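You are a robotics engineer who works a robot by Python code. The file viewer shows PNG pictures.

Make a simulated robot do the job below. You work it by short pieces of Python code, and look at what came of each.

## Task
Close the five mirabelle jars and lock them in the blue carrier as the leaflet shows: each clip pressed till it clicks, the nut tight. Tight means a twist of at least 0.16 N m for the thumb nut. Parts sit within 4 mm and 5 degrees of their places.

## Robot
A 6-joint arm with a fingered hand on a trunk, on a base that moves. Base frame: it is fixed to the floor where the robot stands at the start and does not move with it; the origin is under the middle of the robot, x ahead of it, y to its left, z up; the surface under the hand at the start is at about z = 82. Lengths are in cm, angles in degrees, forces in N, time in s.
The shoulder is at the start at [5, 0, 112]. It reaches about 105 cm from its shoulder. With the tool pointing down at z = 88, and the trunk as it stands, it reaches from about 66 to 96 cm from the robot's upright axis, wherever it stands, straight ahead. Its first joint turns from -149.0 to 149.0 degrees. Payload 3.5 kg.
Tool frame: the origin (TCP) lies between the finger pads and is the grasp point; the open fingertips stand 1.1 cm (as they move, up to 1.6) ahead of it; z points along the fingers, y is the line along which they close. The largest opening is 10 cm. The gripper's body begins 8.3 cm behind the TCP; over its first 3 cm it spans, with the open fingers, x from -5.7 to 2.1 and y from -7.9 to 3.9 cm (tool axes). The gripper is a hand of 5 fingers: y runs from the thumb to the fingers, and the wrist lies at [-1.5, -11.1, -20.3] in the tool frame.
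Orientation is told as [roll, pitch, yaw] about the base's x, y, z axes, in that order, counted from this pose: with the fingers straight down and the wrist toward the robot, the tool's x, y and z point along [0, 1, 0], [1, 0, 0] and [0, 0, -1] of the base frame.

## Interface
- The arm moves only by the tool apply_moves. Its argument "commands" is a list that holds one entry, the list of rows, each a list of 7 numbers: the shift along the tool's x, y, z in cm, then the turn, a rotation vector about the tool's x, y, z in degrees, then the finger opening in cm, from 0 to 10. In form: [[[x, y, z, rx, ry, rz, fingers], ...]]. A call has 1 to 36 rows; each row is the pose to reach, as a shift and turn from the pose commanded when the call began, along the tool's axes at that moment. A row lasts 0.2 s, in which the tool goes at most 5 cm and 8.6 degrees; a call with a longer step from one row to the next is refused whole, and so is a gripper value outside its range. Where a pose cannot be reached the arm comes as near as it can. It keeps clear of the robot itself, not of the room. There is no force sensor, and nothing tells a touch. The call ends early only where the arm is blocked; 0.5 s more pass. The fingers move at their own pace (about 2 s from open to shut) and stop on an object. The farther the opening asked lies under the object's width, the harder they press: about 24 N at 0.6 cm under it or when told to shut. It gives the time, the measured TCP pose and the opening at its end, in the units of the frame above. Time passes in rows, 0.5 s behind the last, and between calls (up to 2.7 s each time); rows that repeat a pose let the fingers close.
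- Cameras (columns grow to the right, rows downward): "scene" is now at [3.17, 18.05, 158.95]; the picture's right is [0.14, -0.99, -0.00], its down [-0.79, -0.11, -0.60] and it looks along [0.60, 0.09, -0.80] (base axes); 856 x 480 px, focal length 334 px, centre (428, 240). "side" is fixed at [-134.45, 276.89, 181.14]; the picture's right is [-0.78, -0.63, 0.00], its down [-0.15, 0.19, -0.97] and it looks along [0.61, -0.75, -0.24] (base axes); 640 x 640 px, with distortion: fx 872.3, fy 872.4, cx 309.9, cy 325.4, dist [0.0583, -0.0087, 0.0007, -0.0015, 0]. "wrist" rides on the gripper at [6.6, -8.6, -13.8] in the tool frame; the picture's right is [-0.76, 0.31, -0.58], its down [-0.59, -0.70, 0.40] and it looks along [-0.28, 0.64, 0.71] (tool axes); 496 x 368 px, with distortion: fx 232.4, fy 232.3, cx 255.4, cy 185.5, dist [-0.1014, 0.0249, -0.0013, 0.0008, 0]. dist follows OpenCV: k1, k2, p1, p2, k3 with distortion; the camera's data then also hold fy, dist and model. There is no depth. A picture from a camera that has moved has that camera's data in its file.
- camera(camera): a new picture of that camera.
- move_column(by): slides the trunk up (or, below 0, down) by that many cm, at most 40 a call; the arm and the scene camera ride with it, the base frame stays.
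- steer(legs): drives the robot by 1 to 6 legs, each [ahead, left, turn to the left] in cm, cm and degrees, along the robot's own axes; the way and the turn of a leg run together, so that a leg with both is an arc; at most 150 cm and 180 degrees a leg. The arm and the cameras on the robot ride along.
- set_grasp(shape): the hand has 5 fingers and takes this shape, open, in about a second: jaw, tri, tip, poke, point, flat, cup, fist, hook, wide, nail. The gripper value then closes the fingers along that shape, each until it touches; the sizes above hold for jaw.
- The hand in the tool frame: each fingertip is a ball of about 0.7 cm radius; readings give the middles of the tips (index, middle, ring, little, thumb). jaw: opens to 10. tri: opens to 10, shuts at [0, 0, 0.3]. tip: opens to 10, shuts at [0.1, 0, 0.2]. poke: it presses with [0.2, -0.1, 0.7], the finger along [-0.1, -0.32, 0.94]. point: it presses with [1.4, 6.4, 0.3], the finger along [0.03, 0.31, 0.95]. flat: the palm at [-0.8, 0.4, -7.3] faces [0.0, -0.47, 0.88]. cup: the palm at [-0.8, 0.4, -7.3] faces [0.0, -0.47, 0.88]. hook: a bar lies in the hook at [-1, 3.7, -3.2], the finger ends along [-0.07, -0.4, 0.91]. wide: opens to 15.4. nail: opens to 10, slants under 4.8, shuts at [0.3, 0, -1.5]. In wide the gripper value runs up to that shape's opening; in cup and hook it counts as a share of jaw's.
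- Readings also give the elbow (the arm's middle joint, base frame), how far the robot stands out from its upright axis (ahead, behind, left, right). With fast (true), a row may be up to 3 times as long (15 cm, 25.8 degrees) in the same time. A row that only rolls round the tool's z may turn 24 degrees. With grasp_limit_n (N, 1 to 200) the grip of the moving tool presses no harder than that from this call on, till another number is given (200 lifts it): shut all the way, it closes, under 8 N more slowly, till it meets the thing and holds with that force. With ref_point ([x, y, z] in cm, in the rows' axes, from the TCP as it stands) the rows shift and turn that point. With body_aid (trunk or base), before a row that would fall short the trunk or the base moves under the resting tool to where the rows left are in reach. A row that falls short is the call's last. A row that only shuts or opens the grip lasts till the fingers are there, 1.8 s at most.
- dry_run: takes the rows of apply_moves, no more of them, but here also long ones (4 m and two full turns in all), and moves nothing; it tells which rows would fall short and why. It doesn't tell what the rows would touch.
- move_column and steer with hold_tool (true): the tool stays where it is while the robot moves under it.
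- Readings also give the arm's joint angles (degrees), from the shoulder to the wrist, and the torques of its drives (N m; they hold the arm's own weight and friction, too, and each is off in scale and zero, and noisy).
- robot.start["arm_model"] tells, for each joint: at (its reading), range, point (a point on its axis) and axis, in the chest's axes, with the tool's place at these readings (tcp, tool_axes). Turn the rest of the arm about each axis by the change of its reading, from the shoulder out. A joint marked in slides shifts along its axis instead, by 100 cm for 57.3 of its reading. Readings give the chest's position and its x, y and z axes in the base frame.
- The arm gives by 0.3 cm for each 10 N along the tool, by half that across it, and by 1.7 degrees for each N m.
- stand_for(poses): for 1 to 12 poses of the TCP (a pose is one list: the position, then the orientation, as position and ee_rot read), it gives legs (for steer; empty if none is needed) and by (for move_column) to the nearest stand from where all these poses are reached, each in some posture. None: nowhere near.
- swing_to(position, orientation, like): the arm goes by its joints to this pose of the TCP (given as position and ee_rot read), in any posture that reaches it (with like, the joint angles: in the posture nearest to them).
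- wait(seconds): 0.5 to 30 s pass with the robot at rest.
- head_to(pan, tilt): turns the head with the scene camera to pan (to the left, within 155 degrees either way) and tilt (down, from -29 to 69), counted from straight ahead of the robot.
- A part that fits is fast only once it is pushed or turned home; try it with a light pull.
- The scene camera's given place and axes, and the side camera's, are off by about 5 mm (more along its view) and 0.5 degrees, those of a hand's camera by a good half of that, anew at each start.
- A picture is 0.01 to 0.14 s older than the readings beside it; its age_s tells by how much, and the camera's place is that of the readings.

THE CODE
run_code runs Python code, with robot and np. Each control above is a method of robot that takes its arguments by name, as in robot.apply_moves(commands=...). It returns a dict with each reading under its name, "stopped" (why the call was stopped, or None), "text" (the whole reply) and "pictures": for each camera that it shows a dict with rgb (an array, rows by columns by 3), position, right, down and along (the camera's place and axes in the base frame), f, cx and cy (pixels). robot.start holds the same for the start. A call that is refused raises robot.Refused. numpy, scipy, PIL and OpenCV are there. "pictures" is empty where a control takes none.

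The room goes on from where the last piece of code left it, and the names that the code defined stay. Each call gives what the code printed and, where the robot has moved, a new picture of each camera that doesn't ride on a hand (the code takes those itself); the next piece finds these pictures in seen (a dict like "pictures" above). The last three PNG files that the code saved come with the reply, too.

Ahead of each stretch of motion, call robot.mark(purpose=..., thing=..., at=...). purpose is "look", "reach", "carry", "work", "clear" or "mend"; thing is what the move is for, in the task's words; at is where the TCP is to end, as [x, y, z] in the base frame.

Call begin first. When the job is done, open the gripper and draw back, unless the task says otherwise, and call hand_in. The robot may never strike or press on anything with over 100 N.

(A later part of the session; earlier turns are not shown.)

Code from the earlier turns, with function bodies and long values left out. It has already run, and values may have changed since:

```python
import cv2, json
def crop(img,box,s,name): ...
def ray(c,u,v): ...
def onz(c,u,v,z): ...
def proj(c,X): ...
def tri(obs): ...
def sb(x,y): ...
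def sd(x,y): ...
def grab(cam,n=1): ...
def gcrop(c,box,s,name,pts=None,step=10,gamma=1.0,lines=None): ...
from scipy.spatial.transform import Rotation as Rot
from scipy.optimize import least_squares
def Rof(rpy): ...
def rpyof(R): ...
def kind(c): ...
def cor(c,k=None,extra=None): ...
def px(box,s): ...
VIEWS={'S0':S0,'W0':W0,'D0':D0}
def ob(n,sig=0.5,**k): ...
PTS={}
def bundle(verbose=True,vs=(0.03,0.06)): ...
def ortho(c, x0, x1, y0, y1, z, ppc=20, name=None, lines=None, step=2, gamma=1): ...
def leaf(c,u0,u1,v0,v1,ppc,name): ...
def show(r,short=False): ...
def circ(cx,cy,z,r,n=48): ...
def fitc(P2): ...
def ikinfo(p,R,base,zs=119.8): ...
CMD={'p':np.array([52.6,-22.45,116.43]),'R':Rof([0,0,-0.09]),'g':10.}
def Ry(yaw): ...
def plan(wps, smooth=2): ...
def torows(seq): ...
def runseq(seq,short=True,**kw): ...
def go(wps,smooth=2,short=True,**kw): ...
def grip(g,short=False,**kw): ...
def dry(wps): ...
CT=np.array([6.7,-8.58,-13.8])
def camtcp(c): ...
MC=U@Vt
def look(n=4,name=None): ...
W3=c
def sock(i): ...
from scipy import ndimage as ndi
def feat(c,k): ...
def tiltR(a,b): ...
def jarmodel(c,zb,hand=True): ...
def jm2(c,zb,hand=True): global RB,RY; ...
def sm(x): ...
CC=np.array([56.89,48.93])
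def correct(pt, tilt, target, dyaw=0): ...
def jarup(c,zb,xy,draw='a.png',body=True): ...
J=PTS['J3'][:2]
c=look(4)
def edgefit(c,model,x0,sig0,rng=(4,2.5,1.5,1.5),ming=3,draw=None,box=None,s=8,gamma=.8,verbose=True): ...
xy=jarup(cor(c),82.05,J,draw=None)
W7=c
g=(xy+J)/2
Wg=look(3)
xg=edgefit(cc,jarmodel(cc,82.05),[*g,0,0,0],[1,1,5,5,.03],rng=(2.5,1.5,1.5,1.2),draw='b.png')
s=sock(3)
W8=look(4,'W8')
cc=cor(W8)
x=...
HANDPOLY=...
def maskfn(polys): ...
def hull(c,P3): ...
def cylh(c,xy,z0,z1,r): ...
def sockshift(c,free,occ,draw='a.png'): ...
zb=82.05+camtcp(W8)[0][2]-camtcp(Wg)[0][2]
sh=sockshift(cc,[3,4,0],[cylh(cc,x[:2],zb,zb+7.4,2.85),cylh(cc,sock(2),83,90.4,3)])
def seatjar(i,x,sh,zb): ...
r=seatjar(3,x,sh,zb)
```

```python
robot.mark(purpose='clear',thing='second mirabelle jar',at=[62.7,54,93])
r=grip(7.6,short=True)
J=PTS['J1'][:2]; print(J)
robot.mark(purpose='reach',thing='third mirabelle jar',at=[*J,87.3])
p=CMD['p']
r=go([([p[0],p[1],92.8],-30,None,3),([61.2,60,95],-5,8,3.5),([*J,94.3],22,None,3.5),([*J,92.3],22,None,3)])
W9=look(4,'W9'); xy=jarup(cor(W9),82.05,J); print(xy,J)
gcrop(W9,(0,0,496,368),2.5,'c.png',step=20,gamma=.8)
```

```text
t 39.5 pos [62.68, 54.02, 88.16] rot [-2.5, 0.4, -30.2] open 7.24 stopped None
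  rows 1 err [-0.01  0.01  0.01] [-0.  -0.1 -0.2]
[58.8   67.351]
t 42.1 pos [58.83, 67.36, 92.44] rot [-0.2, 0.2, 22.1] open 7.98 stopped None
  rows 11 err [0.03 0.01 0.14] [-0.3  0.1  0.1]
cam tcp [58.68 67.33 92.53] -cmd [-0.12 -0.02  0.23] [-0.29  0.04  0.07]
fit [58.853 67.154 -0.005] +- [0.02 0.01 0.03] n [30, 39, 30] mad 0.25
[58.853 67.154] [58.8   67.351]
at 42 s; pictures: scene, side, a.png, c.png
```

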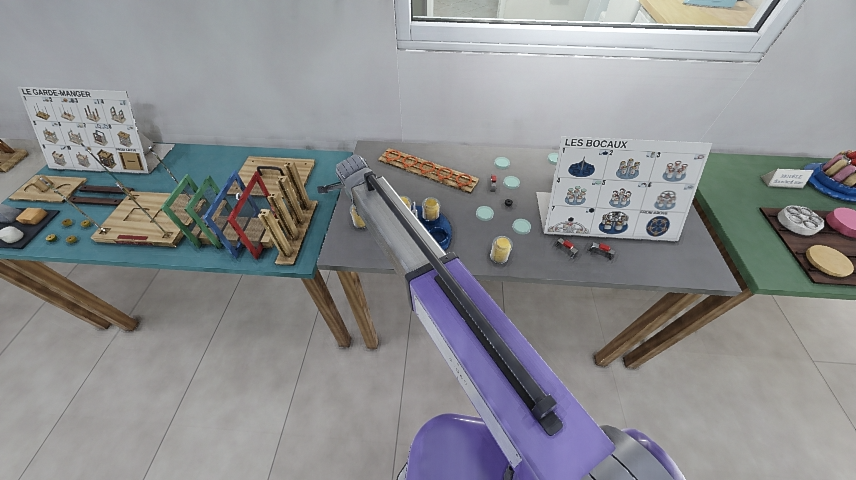

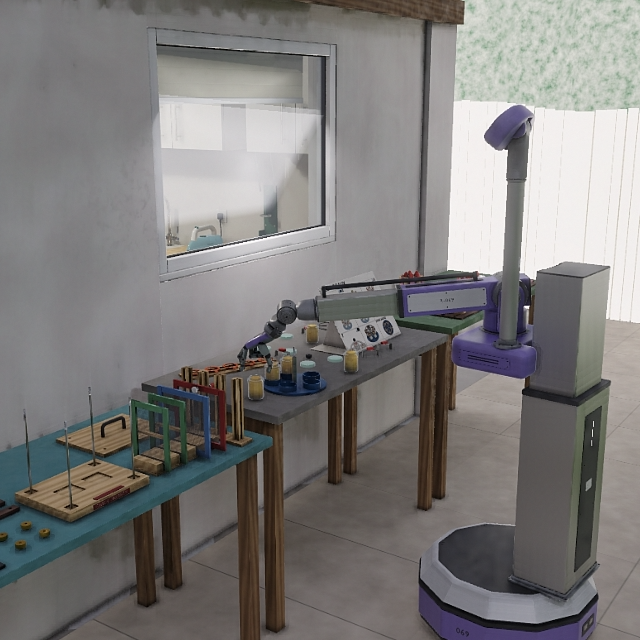

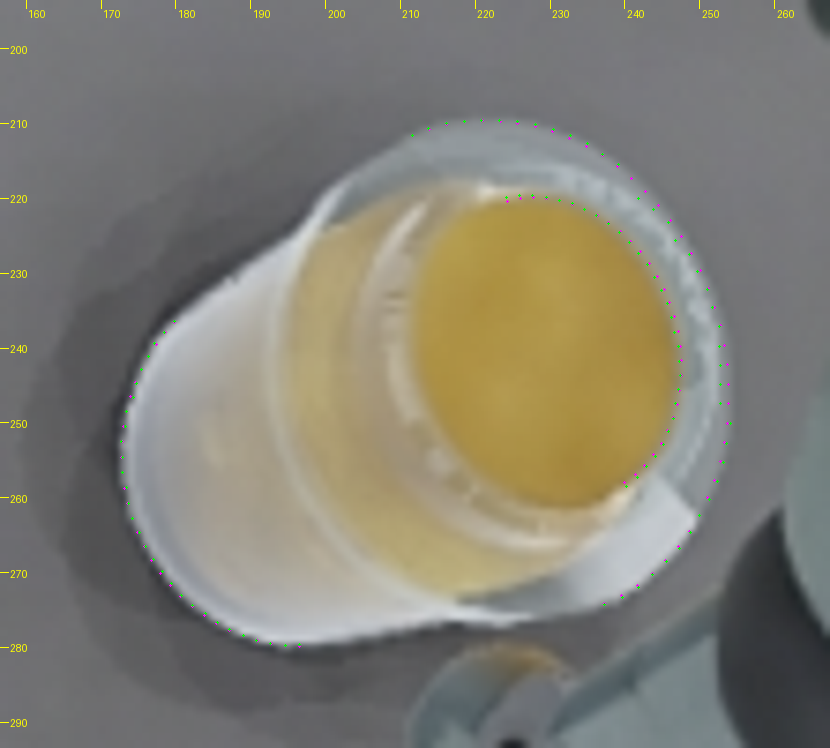

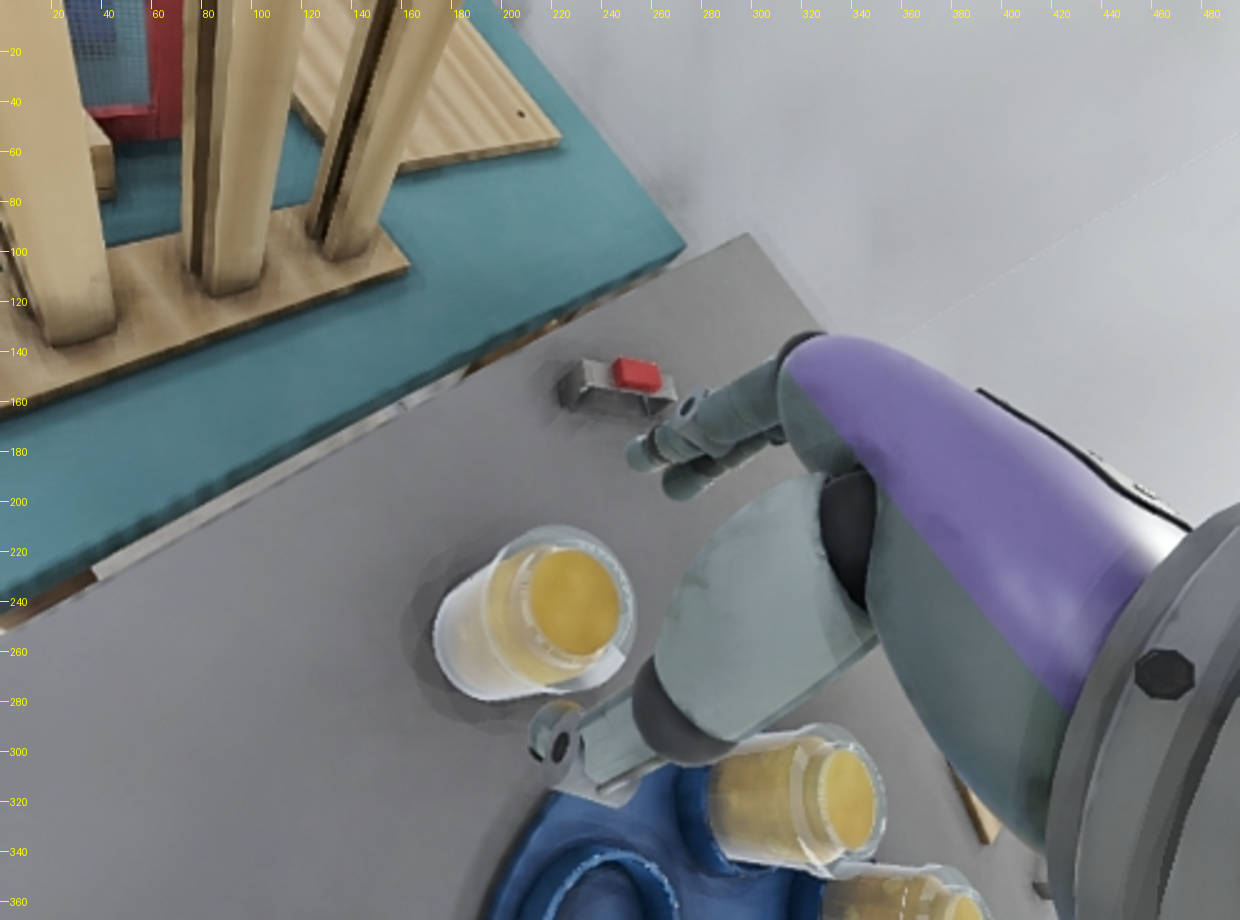

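```python
def takejar(g,ztcp=87.3):
    global Wg
    go([([*g,ztcp],None,None,2.2)],smooth=1); r=grip(0,grasp_limit_n=16)
    Wg=look(3); cc=cor(Wg); xg=edgefit(cc,jarmodel(cc,82.05),[*g,0,0,0],[1,1,5,5,.03],rng=(2.5,1.5,1.5,1.2))
    assert 4.2<r['opening']<6 and np.linalg.norm(xg[:2]-g)<.6
def measjar(free,filled,name):
    c=look(4,name); cc=cor(c); zb=82.05+camtcp(c)[0][2]-camtcp(Wg)[0][2]
    x=edgefit(cc,jarmodel(cc,zb),[*camtcp(c)[0][:2],0,0,0],[1,1,5,5,.05],rng=(4,2.5,1.5,1.2),draw='a.png')
    sh=sockshift(cc,free,[cylh(cc,x[:2],zb,zb+7.4,2.85)]+[cylh(cc,sock(i),83,90.4,3.1) for i in filled],draw='b.png')
    return x,sh,zb
g=np.array([58.9,67.22]); takejar(g)
s=sock(4)
robot.mark(purpose='carry',thing='third mirabelle jar',at=[s[0],s[1],88.2])
r=go([([*g,92.3],None,None,2.5),([s[0],s[1]+2,92.3],None,None,3.5),([s[0],s[1],91.8],None,None,2.5)])
x,sh,zb=measjar([4,0,1],[2,3],'W10')
```

```text
t 43.3 pos [58.88, 67.22, 87.24] rot [-0.1, 0.3, 22.1] open 7.98 stopped None
  rows 4 err [-0.02  0.   -0.06] [-0.2  0.2  0.1]
t 45.5 pos [59.0, 67.28, 87.35] rot [-0.1, 0.3, 21.9] open 4.27 stopped None
 tips [[0.86, 2.91, 0.46], [-0.9, 2.78, 0.38], [-2.27, -1.81, -4.64], [-3.16, -1.77, -5.6], [-0.06, -3.22, 0.36]]
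 q [-38.1, 80.7, 0.0, 14.6, -13.4, -45.8, 22.3] tau [-0.32, 16.96, -0.3, -4.49, 0.28, 0.1, 0.21]
 base [-13.18, 16.96, 0.0] chest [-12.97, 17.02, 119.77] -0.09
  rows 1 err [0.1  0.06 0.05] [-0.2  0.2 -0.1]
cam tcp [58.82 67.21 87.59] -cmd [-0.08 -0.01  0.29] [-0.2   0.12  0.07]
fit [58.911 67.189  0.536 -0.325  0.006] +- [0.02 0.02 0.18 0.18 0.03] n [26, 37, 0, 13] mad 0.2
t 47.6 pos [54.03, 56.02, 91.83] rot [-0.1, 0.3, 22.2] open 4.41 stopped None
  rows 8 err [0.05 0.01 0.03] [-0.2  0.2  0.2]
cam tcp [53.87 55.85 91.93] -cmd [-0.11 -0.16  0.13] [-0.28  0.14  0.01]
fit [53.93  55.955  1.938 -0.068  0.018] +- [0.02 0.02 0.19 0.22 0.05] n [25, 38, 0, 14] mad 0.16
fit [-0.049 -0.237  0.149] +- [0.02 0.02 0.03] n [19, 21, 32, 29, 33, 24] mad 0.29
at 48 s; pictures: scene, side, a.png, b.png
```

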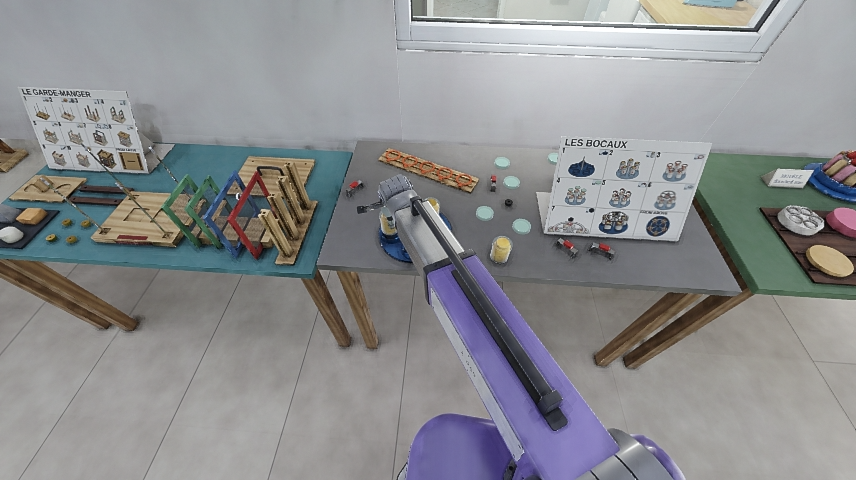

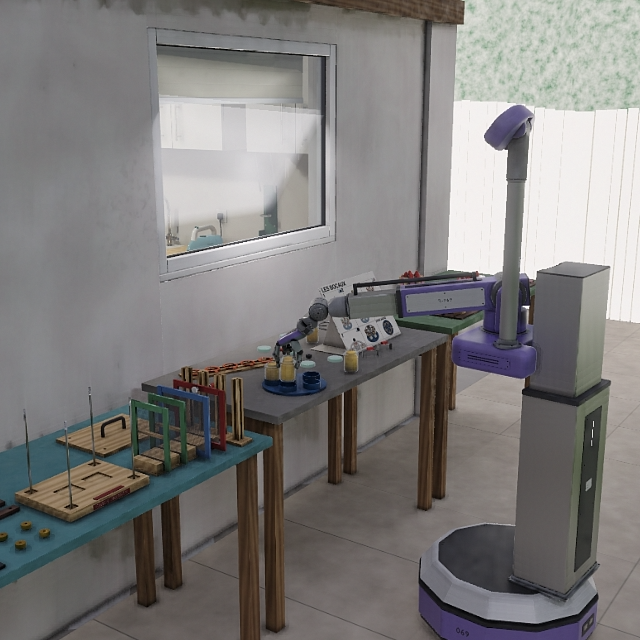

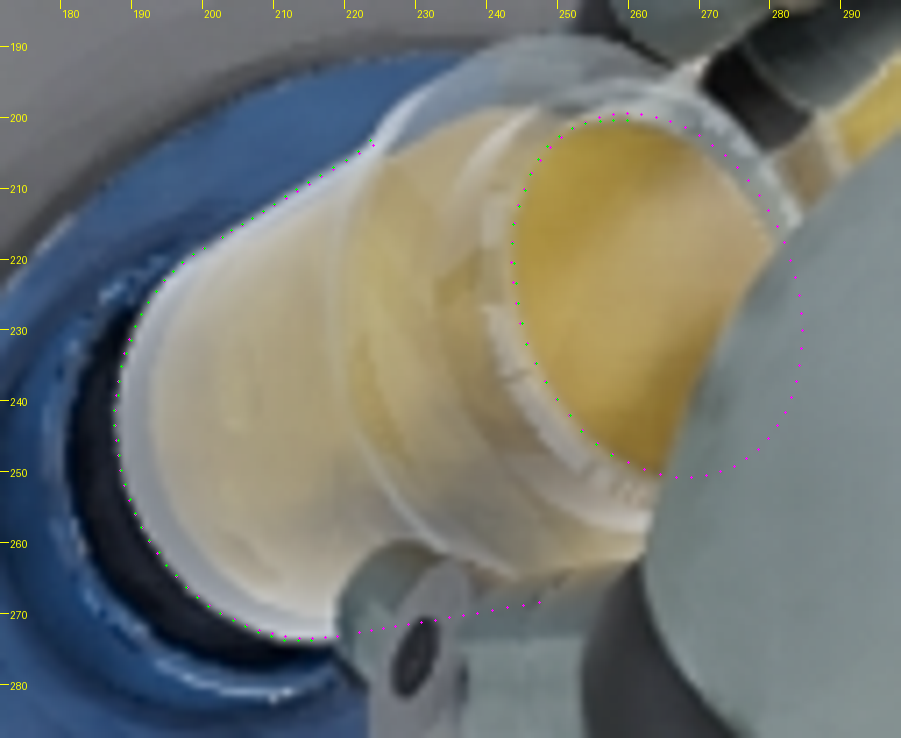

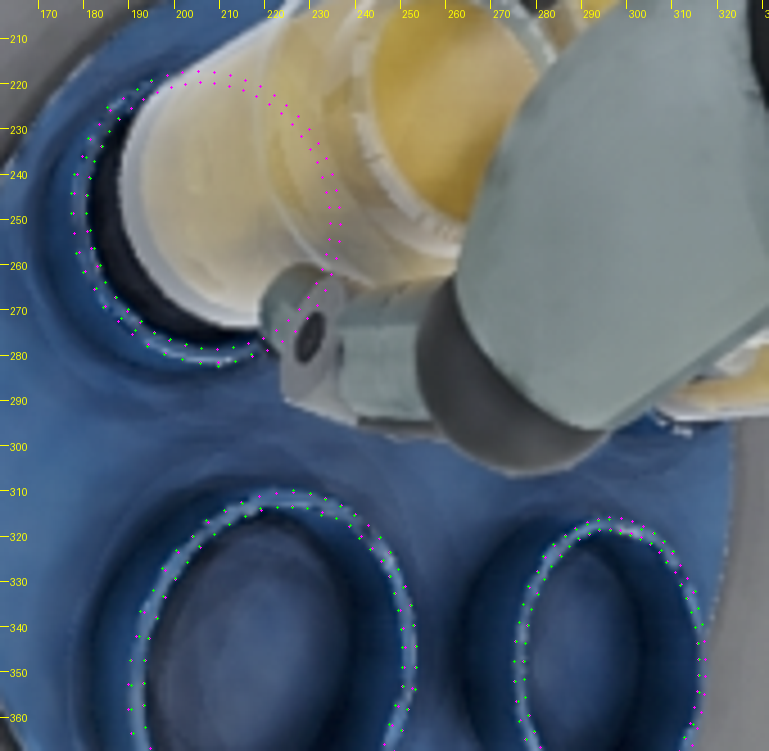

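```python
A=[]
for n,c_ in list(VIEWS.items())+[('W3',W3),('W7',W7),('Wg',Wg)]:
    if 'rd' in c_: A.append(Rof(c_['rd']['ee_rot']).T@(c_['position']-np.array(c_['rd']['position'])))
A=np.array(A); print(A.mean(0),A.std(0),len(A))
def fuse(c,wc=.5):
    p1,R1=camtcp(c); p2=np.array(c['rd']['position']); R2=Rof(c['rd']['ee_rot']); p0,R0_=c['cmd']['p'],c['cmd']['R']
    w=np.array([wc,(1-wc)*.45,(1-wc)*.55]); p=w[0]*p0+w[1]*p1+w[2]*p2; R=Rot.from_matrix(np.array([R0_,R1,R2])).mean(np.array([.2*(wc>0),.4,.4])).as_matrix()
    o=dict(c); M=R@MC; o.update(position=p+R@CT,right=M[:,0],down=M[:,1],along=M[:,2]); o=cor(o); o['p']=p; o['R']=R; return o
CT=np.array([6.62,-8.6,-13.8])
def measjar(free,filled,c,hang=5.28):
    cc=fuse(c); zb=cc['p'][2]-hang
    x=edgefit(cc,jarmodel(cc,zb),[*cc['p'][:2],0,0,0],[1,1,5,5,.05],rng=(4,2.5,1.5,1.2),draw='a.png')
    sh=sockshift(cc,free,[cylh(cc,x[:2],zb,zb+7.4,2.85)]+[cylh(cc,sock(i),83,90.4,3.1) for i in filled],draw='b.png')
    return x,sh,zb
x,sh,zb=measjar([4,0,1],[2,3],VIEWS['W10']); print(sock(4),zb)
r=seatjar(4,x,sh,zb)
```

```text
[  6.632  -8.71  -13.835] [0.093 0.121 0.09 ] 9
fit [53.949 56.033  1.825 -0.655  0.006] +- [0.02 0.01 0.18 0.2  0.05] n [23, 38, 0, 14] mad 0.1
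fit [ 0.06  -0.159  0.053] +- [0.02 0.02 0.03] n [21, 21, 32, 29, 33, 24] mad 0.28
[53.981 56.005] 86.55741229345807
t 49.3 pos [54.07, 56.03, 88.21] rot [-1.3, 1.1, 22.0] open 4.39 stopped None
 tips [[0.86, 2.91, 0.46], [-0.9, 2.78, 0.38], [-2.31, -1.89, -5.36], [-3.19, -1.77, -6.21], [-0.06, -3.22, 0.36]]
 q [-33.1, 80.2, 0.0, 8.9, -10.4, -45.3, 15.5] tau [-0.1, 14.94, -0.81, -4.64, 0.4, 0.44, 0.18]
 base [-13.18, 16.96, 0.0] chest [-12.98, 16.99, 119.77] -0.09
  rows 6 err [-0.04  0.02  0.12] [-0.1 -0.   0. ]
cam tcp [54.01 56.12 88.23] -cmd [-0.09  0.12  0.14] [-0.1  -0.    0.04]
at 49 s; pictures: scene, side, b.png, a.png
```

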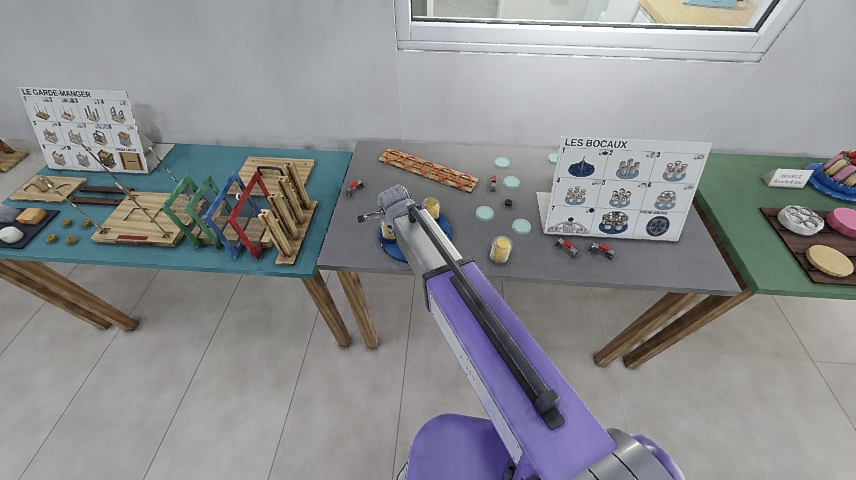

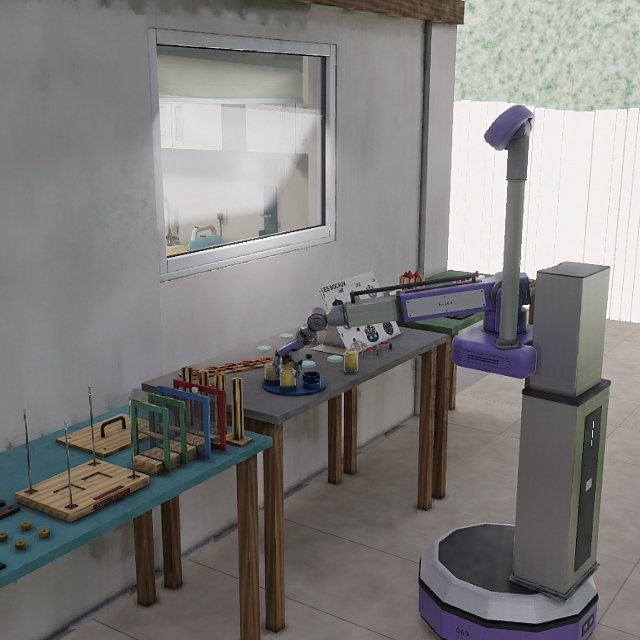

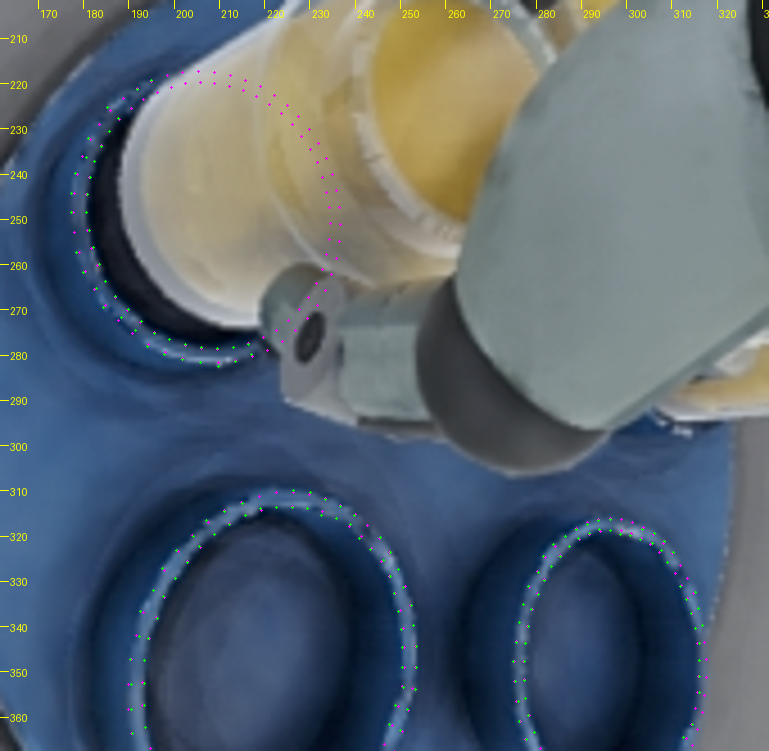

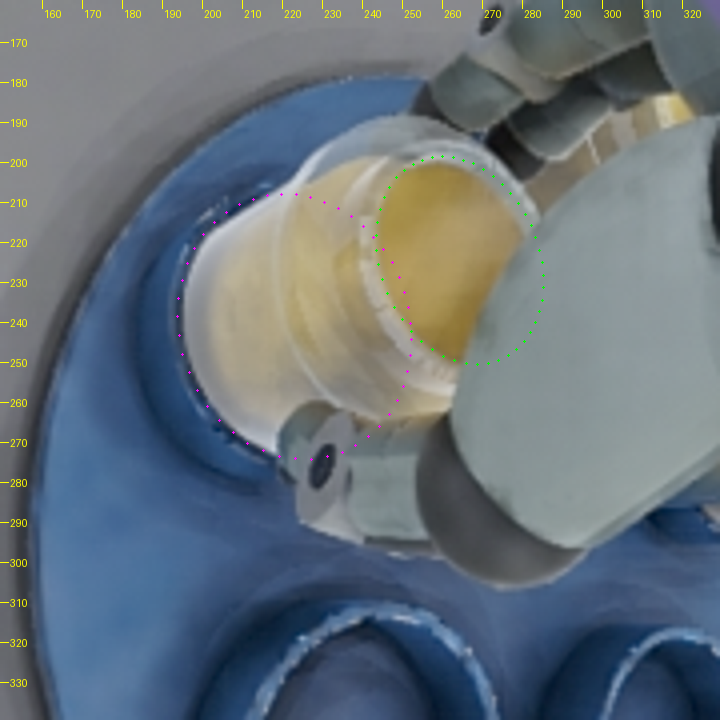

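```python
robot.mark(purpose='clear',thing='third mirabelle jar',at=[54.1,56,93])
r=grip(7.6,short=True)
J=PTS['J2'][:2]; print(J,ikinfo([*J,87.3],Ry(-45),[-13,17,0]))
robot.mark(purpose='reach',thing='fourth mirabelle jar',at=[*J,87.3])
p=CMD['p']
r=go([([p[0],p[1],93],22,None,3),([52.5,55,98.2],18,8,4),([51,40,98.2],-15,None,4.5),([J[0],J[1]+1,96],-45,None,4.5),([*J,92.3],-45,None,3)])
W11=look(4,'W11'); xy=jarup(fuse(W11),82.05,J); print(xy,J)
gcrop(W11,(0,0,496,368),2.5,'c.png',step=20,gamma=.8)
```

```text
t 51.1 pos [53.95, 56.04, 88.26] rot [-1.2, 1.1, 22.0] open 7.75 stopped None
  rows 1 err [-0.16  0.03  0.17] [0. 0. 0.]
[51.453 22.068] {'L': np.float64(53.3), 'q1': np.float64(-13.2), 'q2': np.float64(76.8), 'q5': np.float64(60.6)}
t 55.1 pos [51.47, 22.23, 92.36] rot [0.0, 0.1, -45.2] open 7.97 stopped None
  rows 15 err [0.02 0.16 0.06] [ 0.1  0.1 -0.2]
cam tcp [51.28 22.41 92.49] -cmd [-0.17  0.34  0.19] [ 0.03  0.17 -0.14]
fit [51.356 21.958 -0.047] +- [0.01 0.02 0.03] n [30, 40, 30] mad 0.3
[51.356 21.958] [51.453 22.068]
at 55 s; pictures: scene, side, a.png, c.png
```

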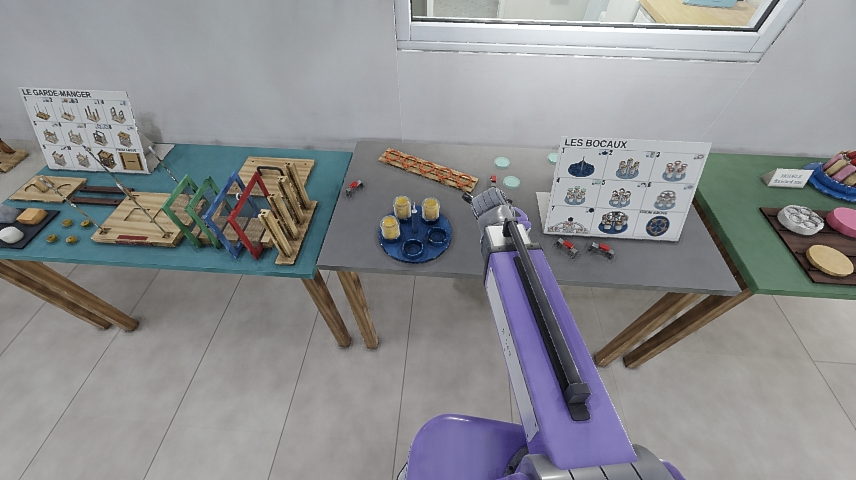

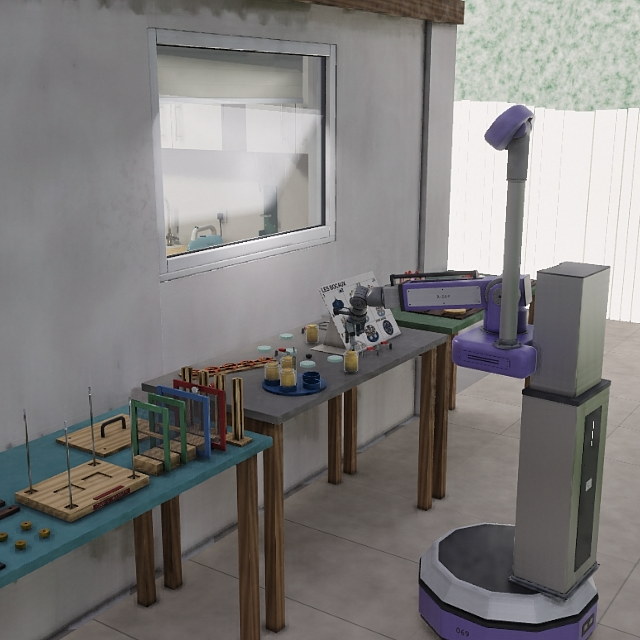

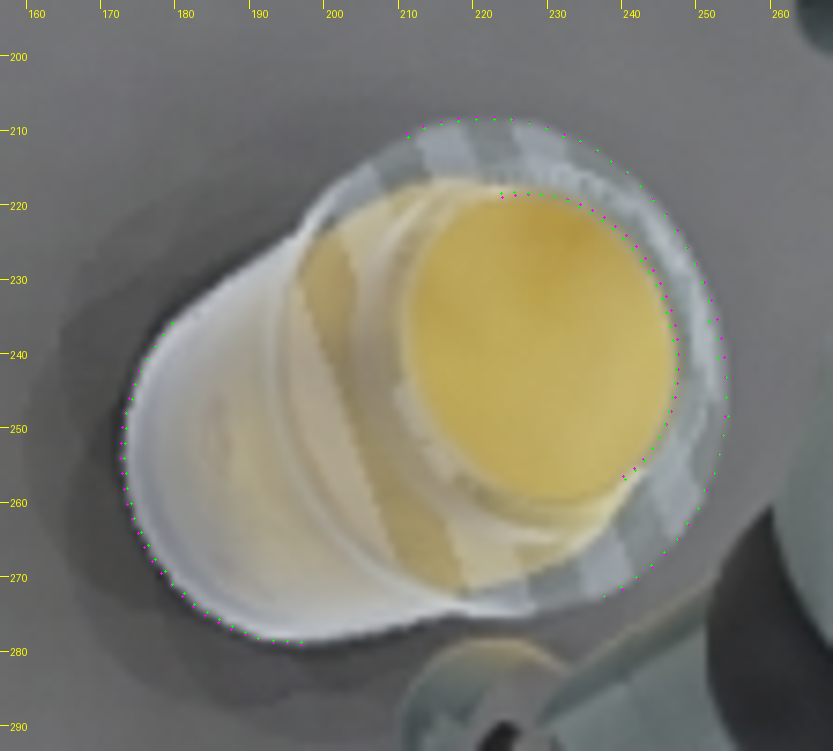

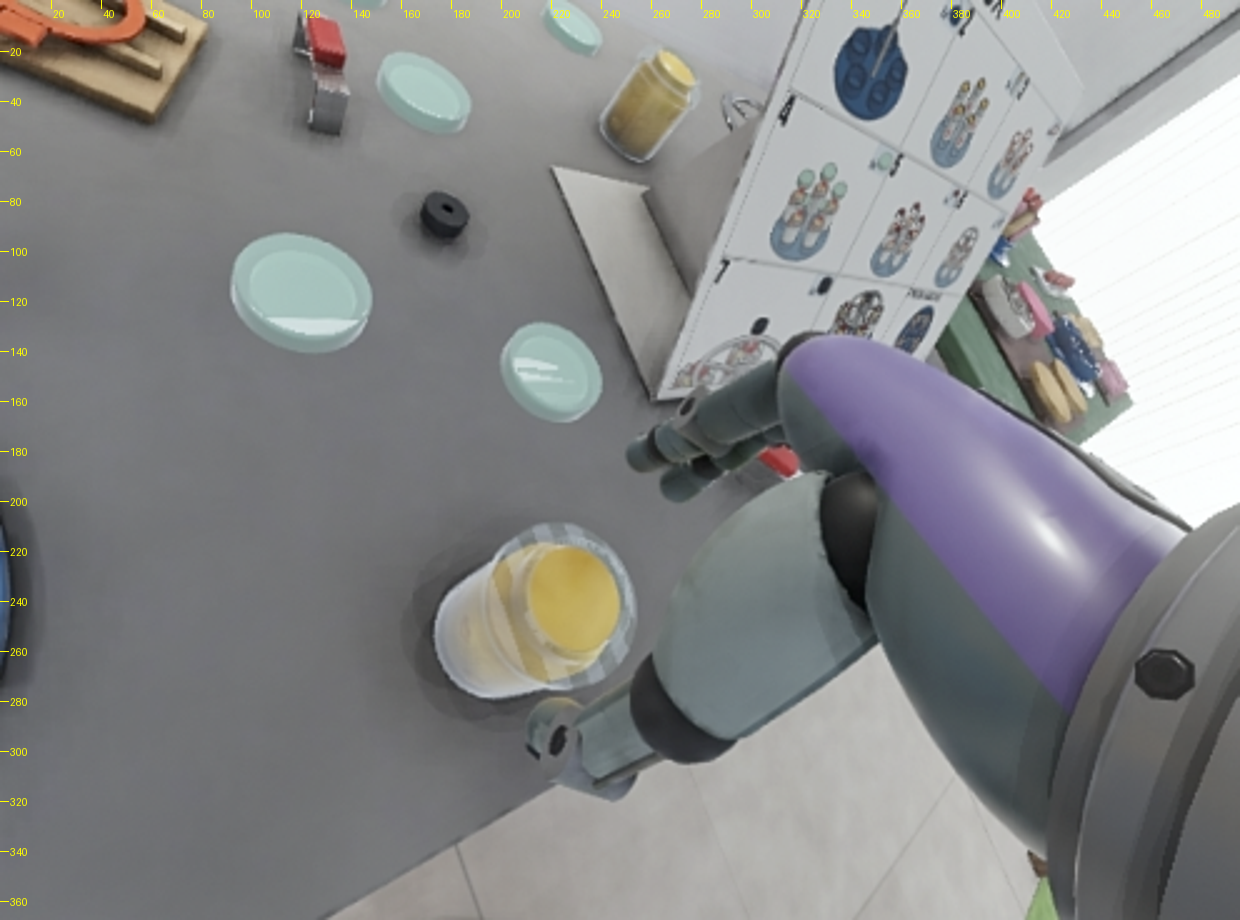

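```python
g=np.array([51.38,21.95]); takejar(g)
s=sock(0)
robot.mark(purpose='carry',thing='fourth mirabelle jar',at=[s[0],s[1],88.2])
r=go([([*g,92.5],None,None,2.5),([s[0],s[1]-2,92.5],-60,None,4.5),([s[0],s[1],91.8],None,None,2.5)])
x,sh,zb=measjar([0,1],[2,3,4],look(4,'W12')); print(s,zb)
assert np.linalg.norm(x[:2]-sh[:2]-s)<.8 and np.abs(sh).max()<.4 and np.abs(x[2:4]).max()<6
r=seatjar(0,x,sh,zb)
```

```text
t 56.3 pos [51.16, 21.92, 87.43] rot [0.0, 0.0, -45.2] open 7.97 stopped None
  rows 4 err [-0.22 -0.03  0.13] [ 0.   0.  -0.2]
t 58.7 pos [51.12, 21.93, 87.48] rot [0.0, 0.2, -45.2] open 5.4 stopped None
 tips [[0.84, 3.64, 0.43], [-0.92, 2.87, 0.4], [-2.3, -1.89, -4.69], [-3.17, -1.68, -5.63], [0.09, -3.12, 0.27]]
 q [-13.3, 77.0, 0.0, 2.9, -35.7, -60.8, 71.7] tau [0.42, 12.8, -0.77, -5.13, -0.15, 0.04, 0.19]
 base [-13.18, 16.96, 0.0] chest [-12.94, 16.98, 119.73] -0.09
  rows 1 err [-0.26 -0.02  0.18] [ 0.1  0.1 -0.2]
cam tcp [51.18 21.95 87.58] -cmd [-0.2   0.    0.28] [ 0.11  0.17 -0.18]
fit [51.434 21.904  0.174 -0.321  0.007] +- [0.02 0.02 0.18 0.2  0.03] n [27, 37, 0, 13] mad 0.19
t 61.4 pos [49.18, 48.47, 91.6] rot [-0.1, 0.0, -59.9] open 5.07 stopped None
  rows 11 err [-0.08  0.12 -0.2 ] [-0.1  0.1  0.1]
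cam tcp [49.15 48.47 91.66] -cmd [-0.11  0.12 -0.14] [ 0.1  -0.04  0.19]
fit [49.586 48.374 -0.503 -1.237  0.014] +- [0.01 0.02 0.2  0.19 0.05] n [24, 38, 0, 14] mad 0.11
fit [-0.105 -0.058  0.131] +- [0.02 0.03 0.04] n [18, 17, 32, 24] mad 0.28
[49.262 48.35 ] 86.4334019864455
t 62.9 pos [48.92, 48.28, 88.25] rot [-0.6, 0.7, -59.8] open 5.07 stopped None
 tips [[0.93, 3.52, 0.36], [-0.79, 2.86, 0.44], [-2.27, -2.0, -5.41], [-3.18, -1.65, -6.21], [-0.02, -3.11, 0.31]]
 q [-38.6, 80.4, 0.0, 9.8, -35.7, -87.5, 102.1] tau [0.46, 16.38, -0.81, -4.29, -0.59, -0.32, 0.24]
 base [-13.18, 16.96, 0.0] chest [-12.95, 17.07, 119.72] -0.09
  rows 6 err [-0.06  0.03 -0.04] [-0.1 -0.2  0.2]
cam tcp [48.97 48.24 88.3 ] -cmd [-0.   -0.01  0.02] [-0.01 -0.18  0.15]
at 63 s; pictures: scene, side, b.png, a.png
```

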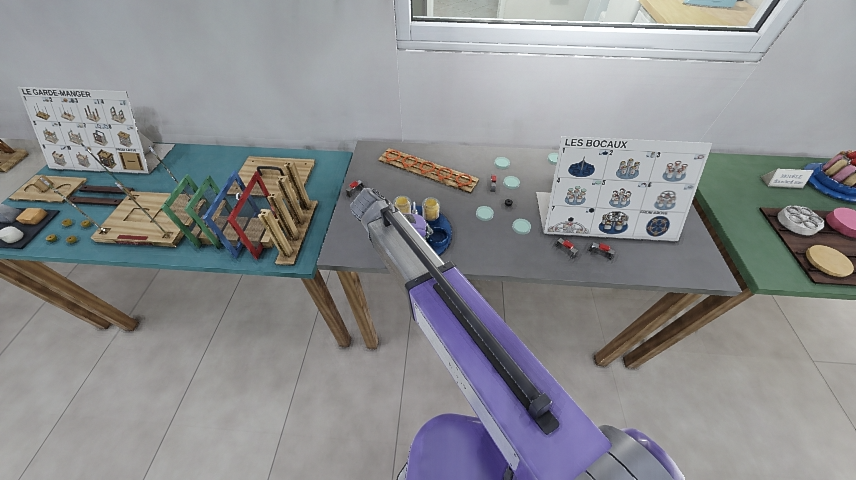

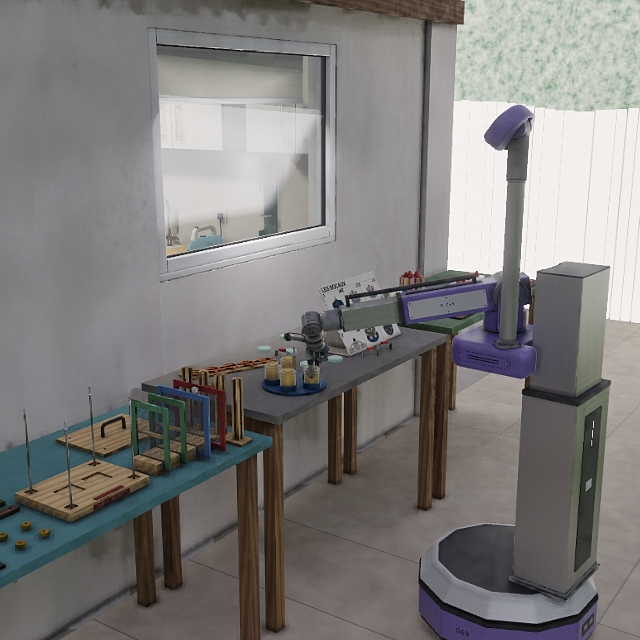

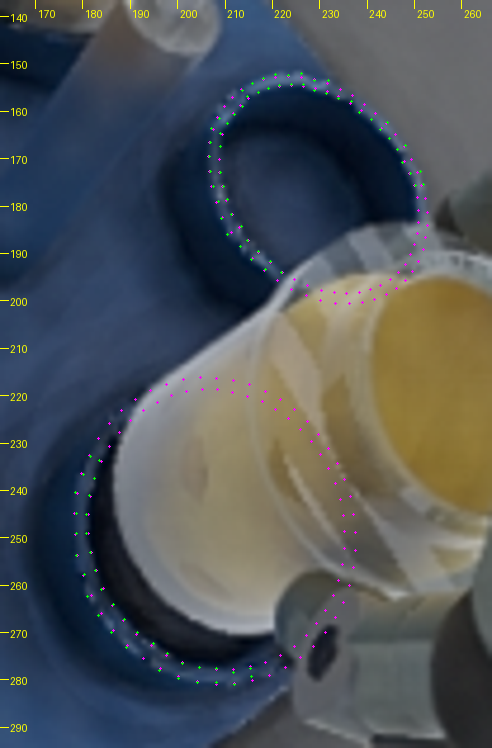

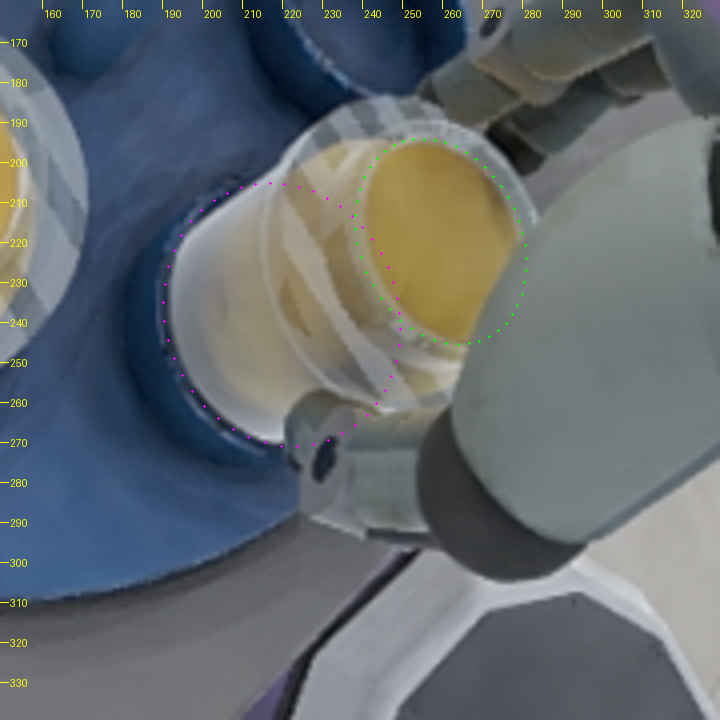

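```python
robot.mark(purpose='clear',thing='fourth mirabelle jar',at=[49,46,98])
r=grip(7.6,short=True)
p=CMD['p']
r=go([([p[0],p[1],93],-60,None,3),([51,42,98.5],-70,8,4)])
W13=look(4,'W13')
gcrop(W13,(0,0,496,368),2.5,'a.png',step=20,gamma=.8)
gcrop(W11,(200,0,340,90),9,'b.png',gamma=.8)
gcrop(W8,(340,100,496,220),8,'c.png',gamma=.8)
```

```text
t 64.7 pos [48.89, 48.26, 88.26] rot [-0.5, 0.7, -59.8] open 7.78 stopped None
  rows 1 err [-0.09  0.01 -0.03] [-0.1 -0.3  0.2]
t 66.3 pos [50.89, 42.03, 98.51] rot [-0.2, 0.3, -69.9] open 7.97 stopped None
  rows 6 err [-0.11  0.03  0.01] [0.2 0.3 0.1]
cam tcp [50.75 42.13 98.56] -cmd [-0.25  0.13  0.06] [ 0.26  0.33 -0.05]
at 66 s; pictures: scene, side, a.png, b.png, c.png
```

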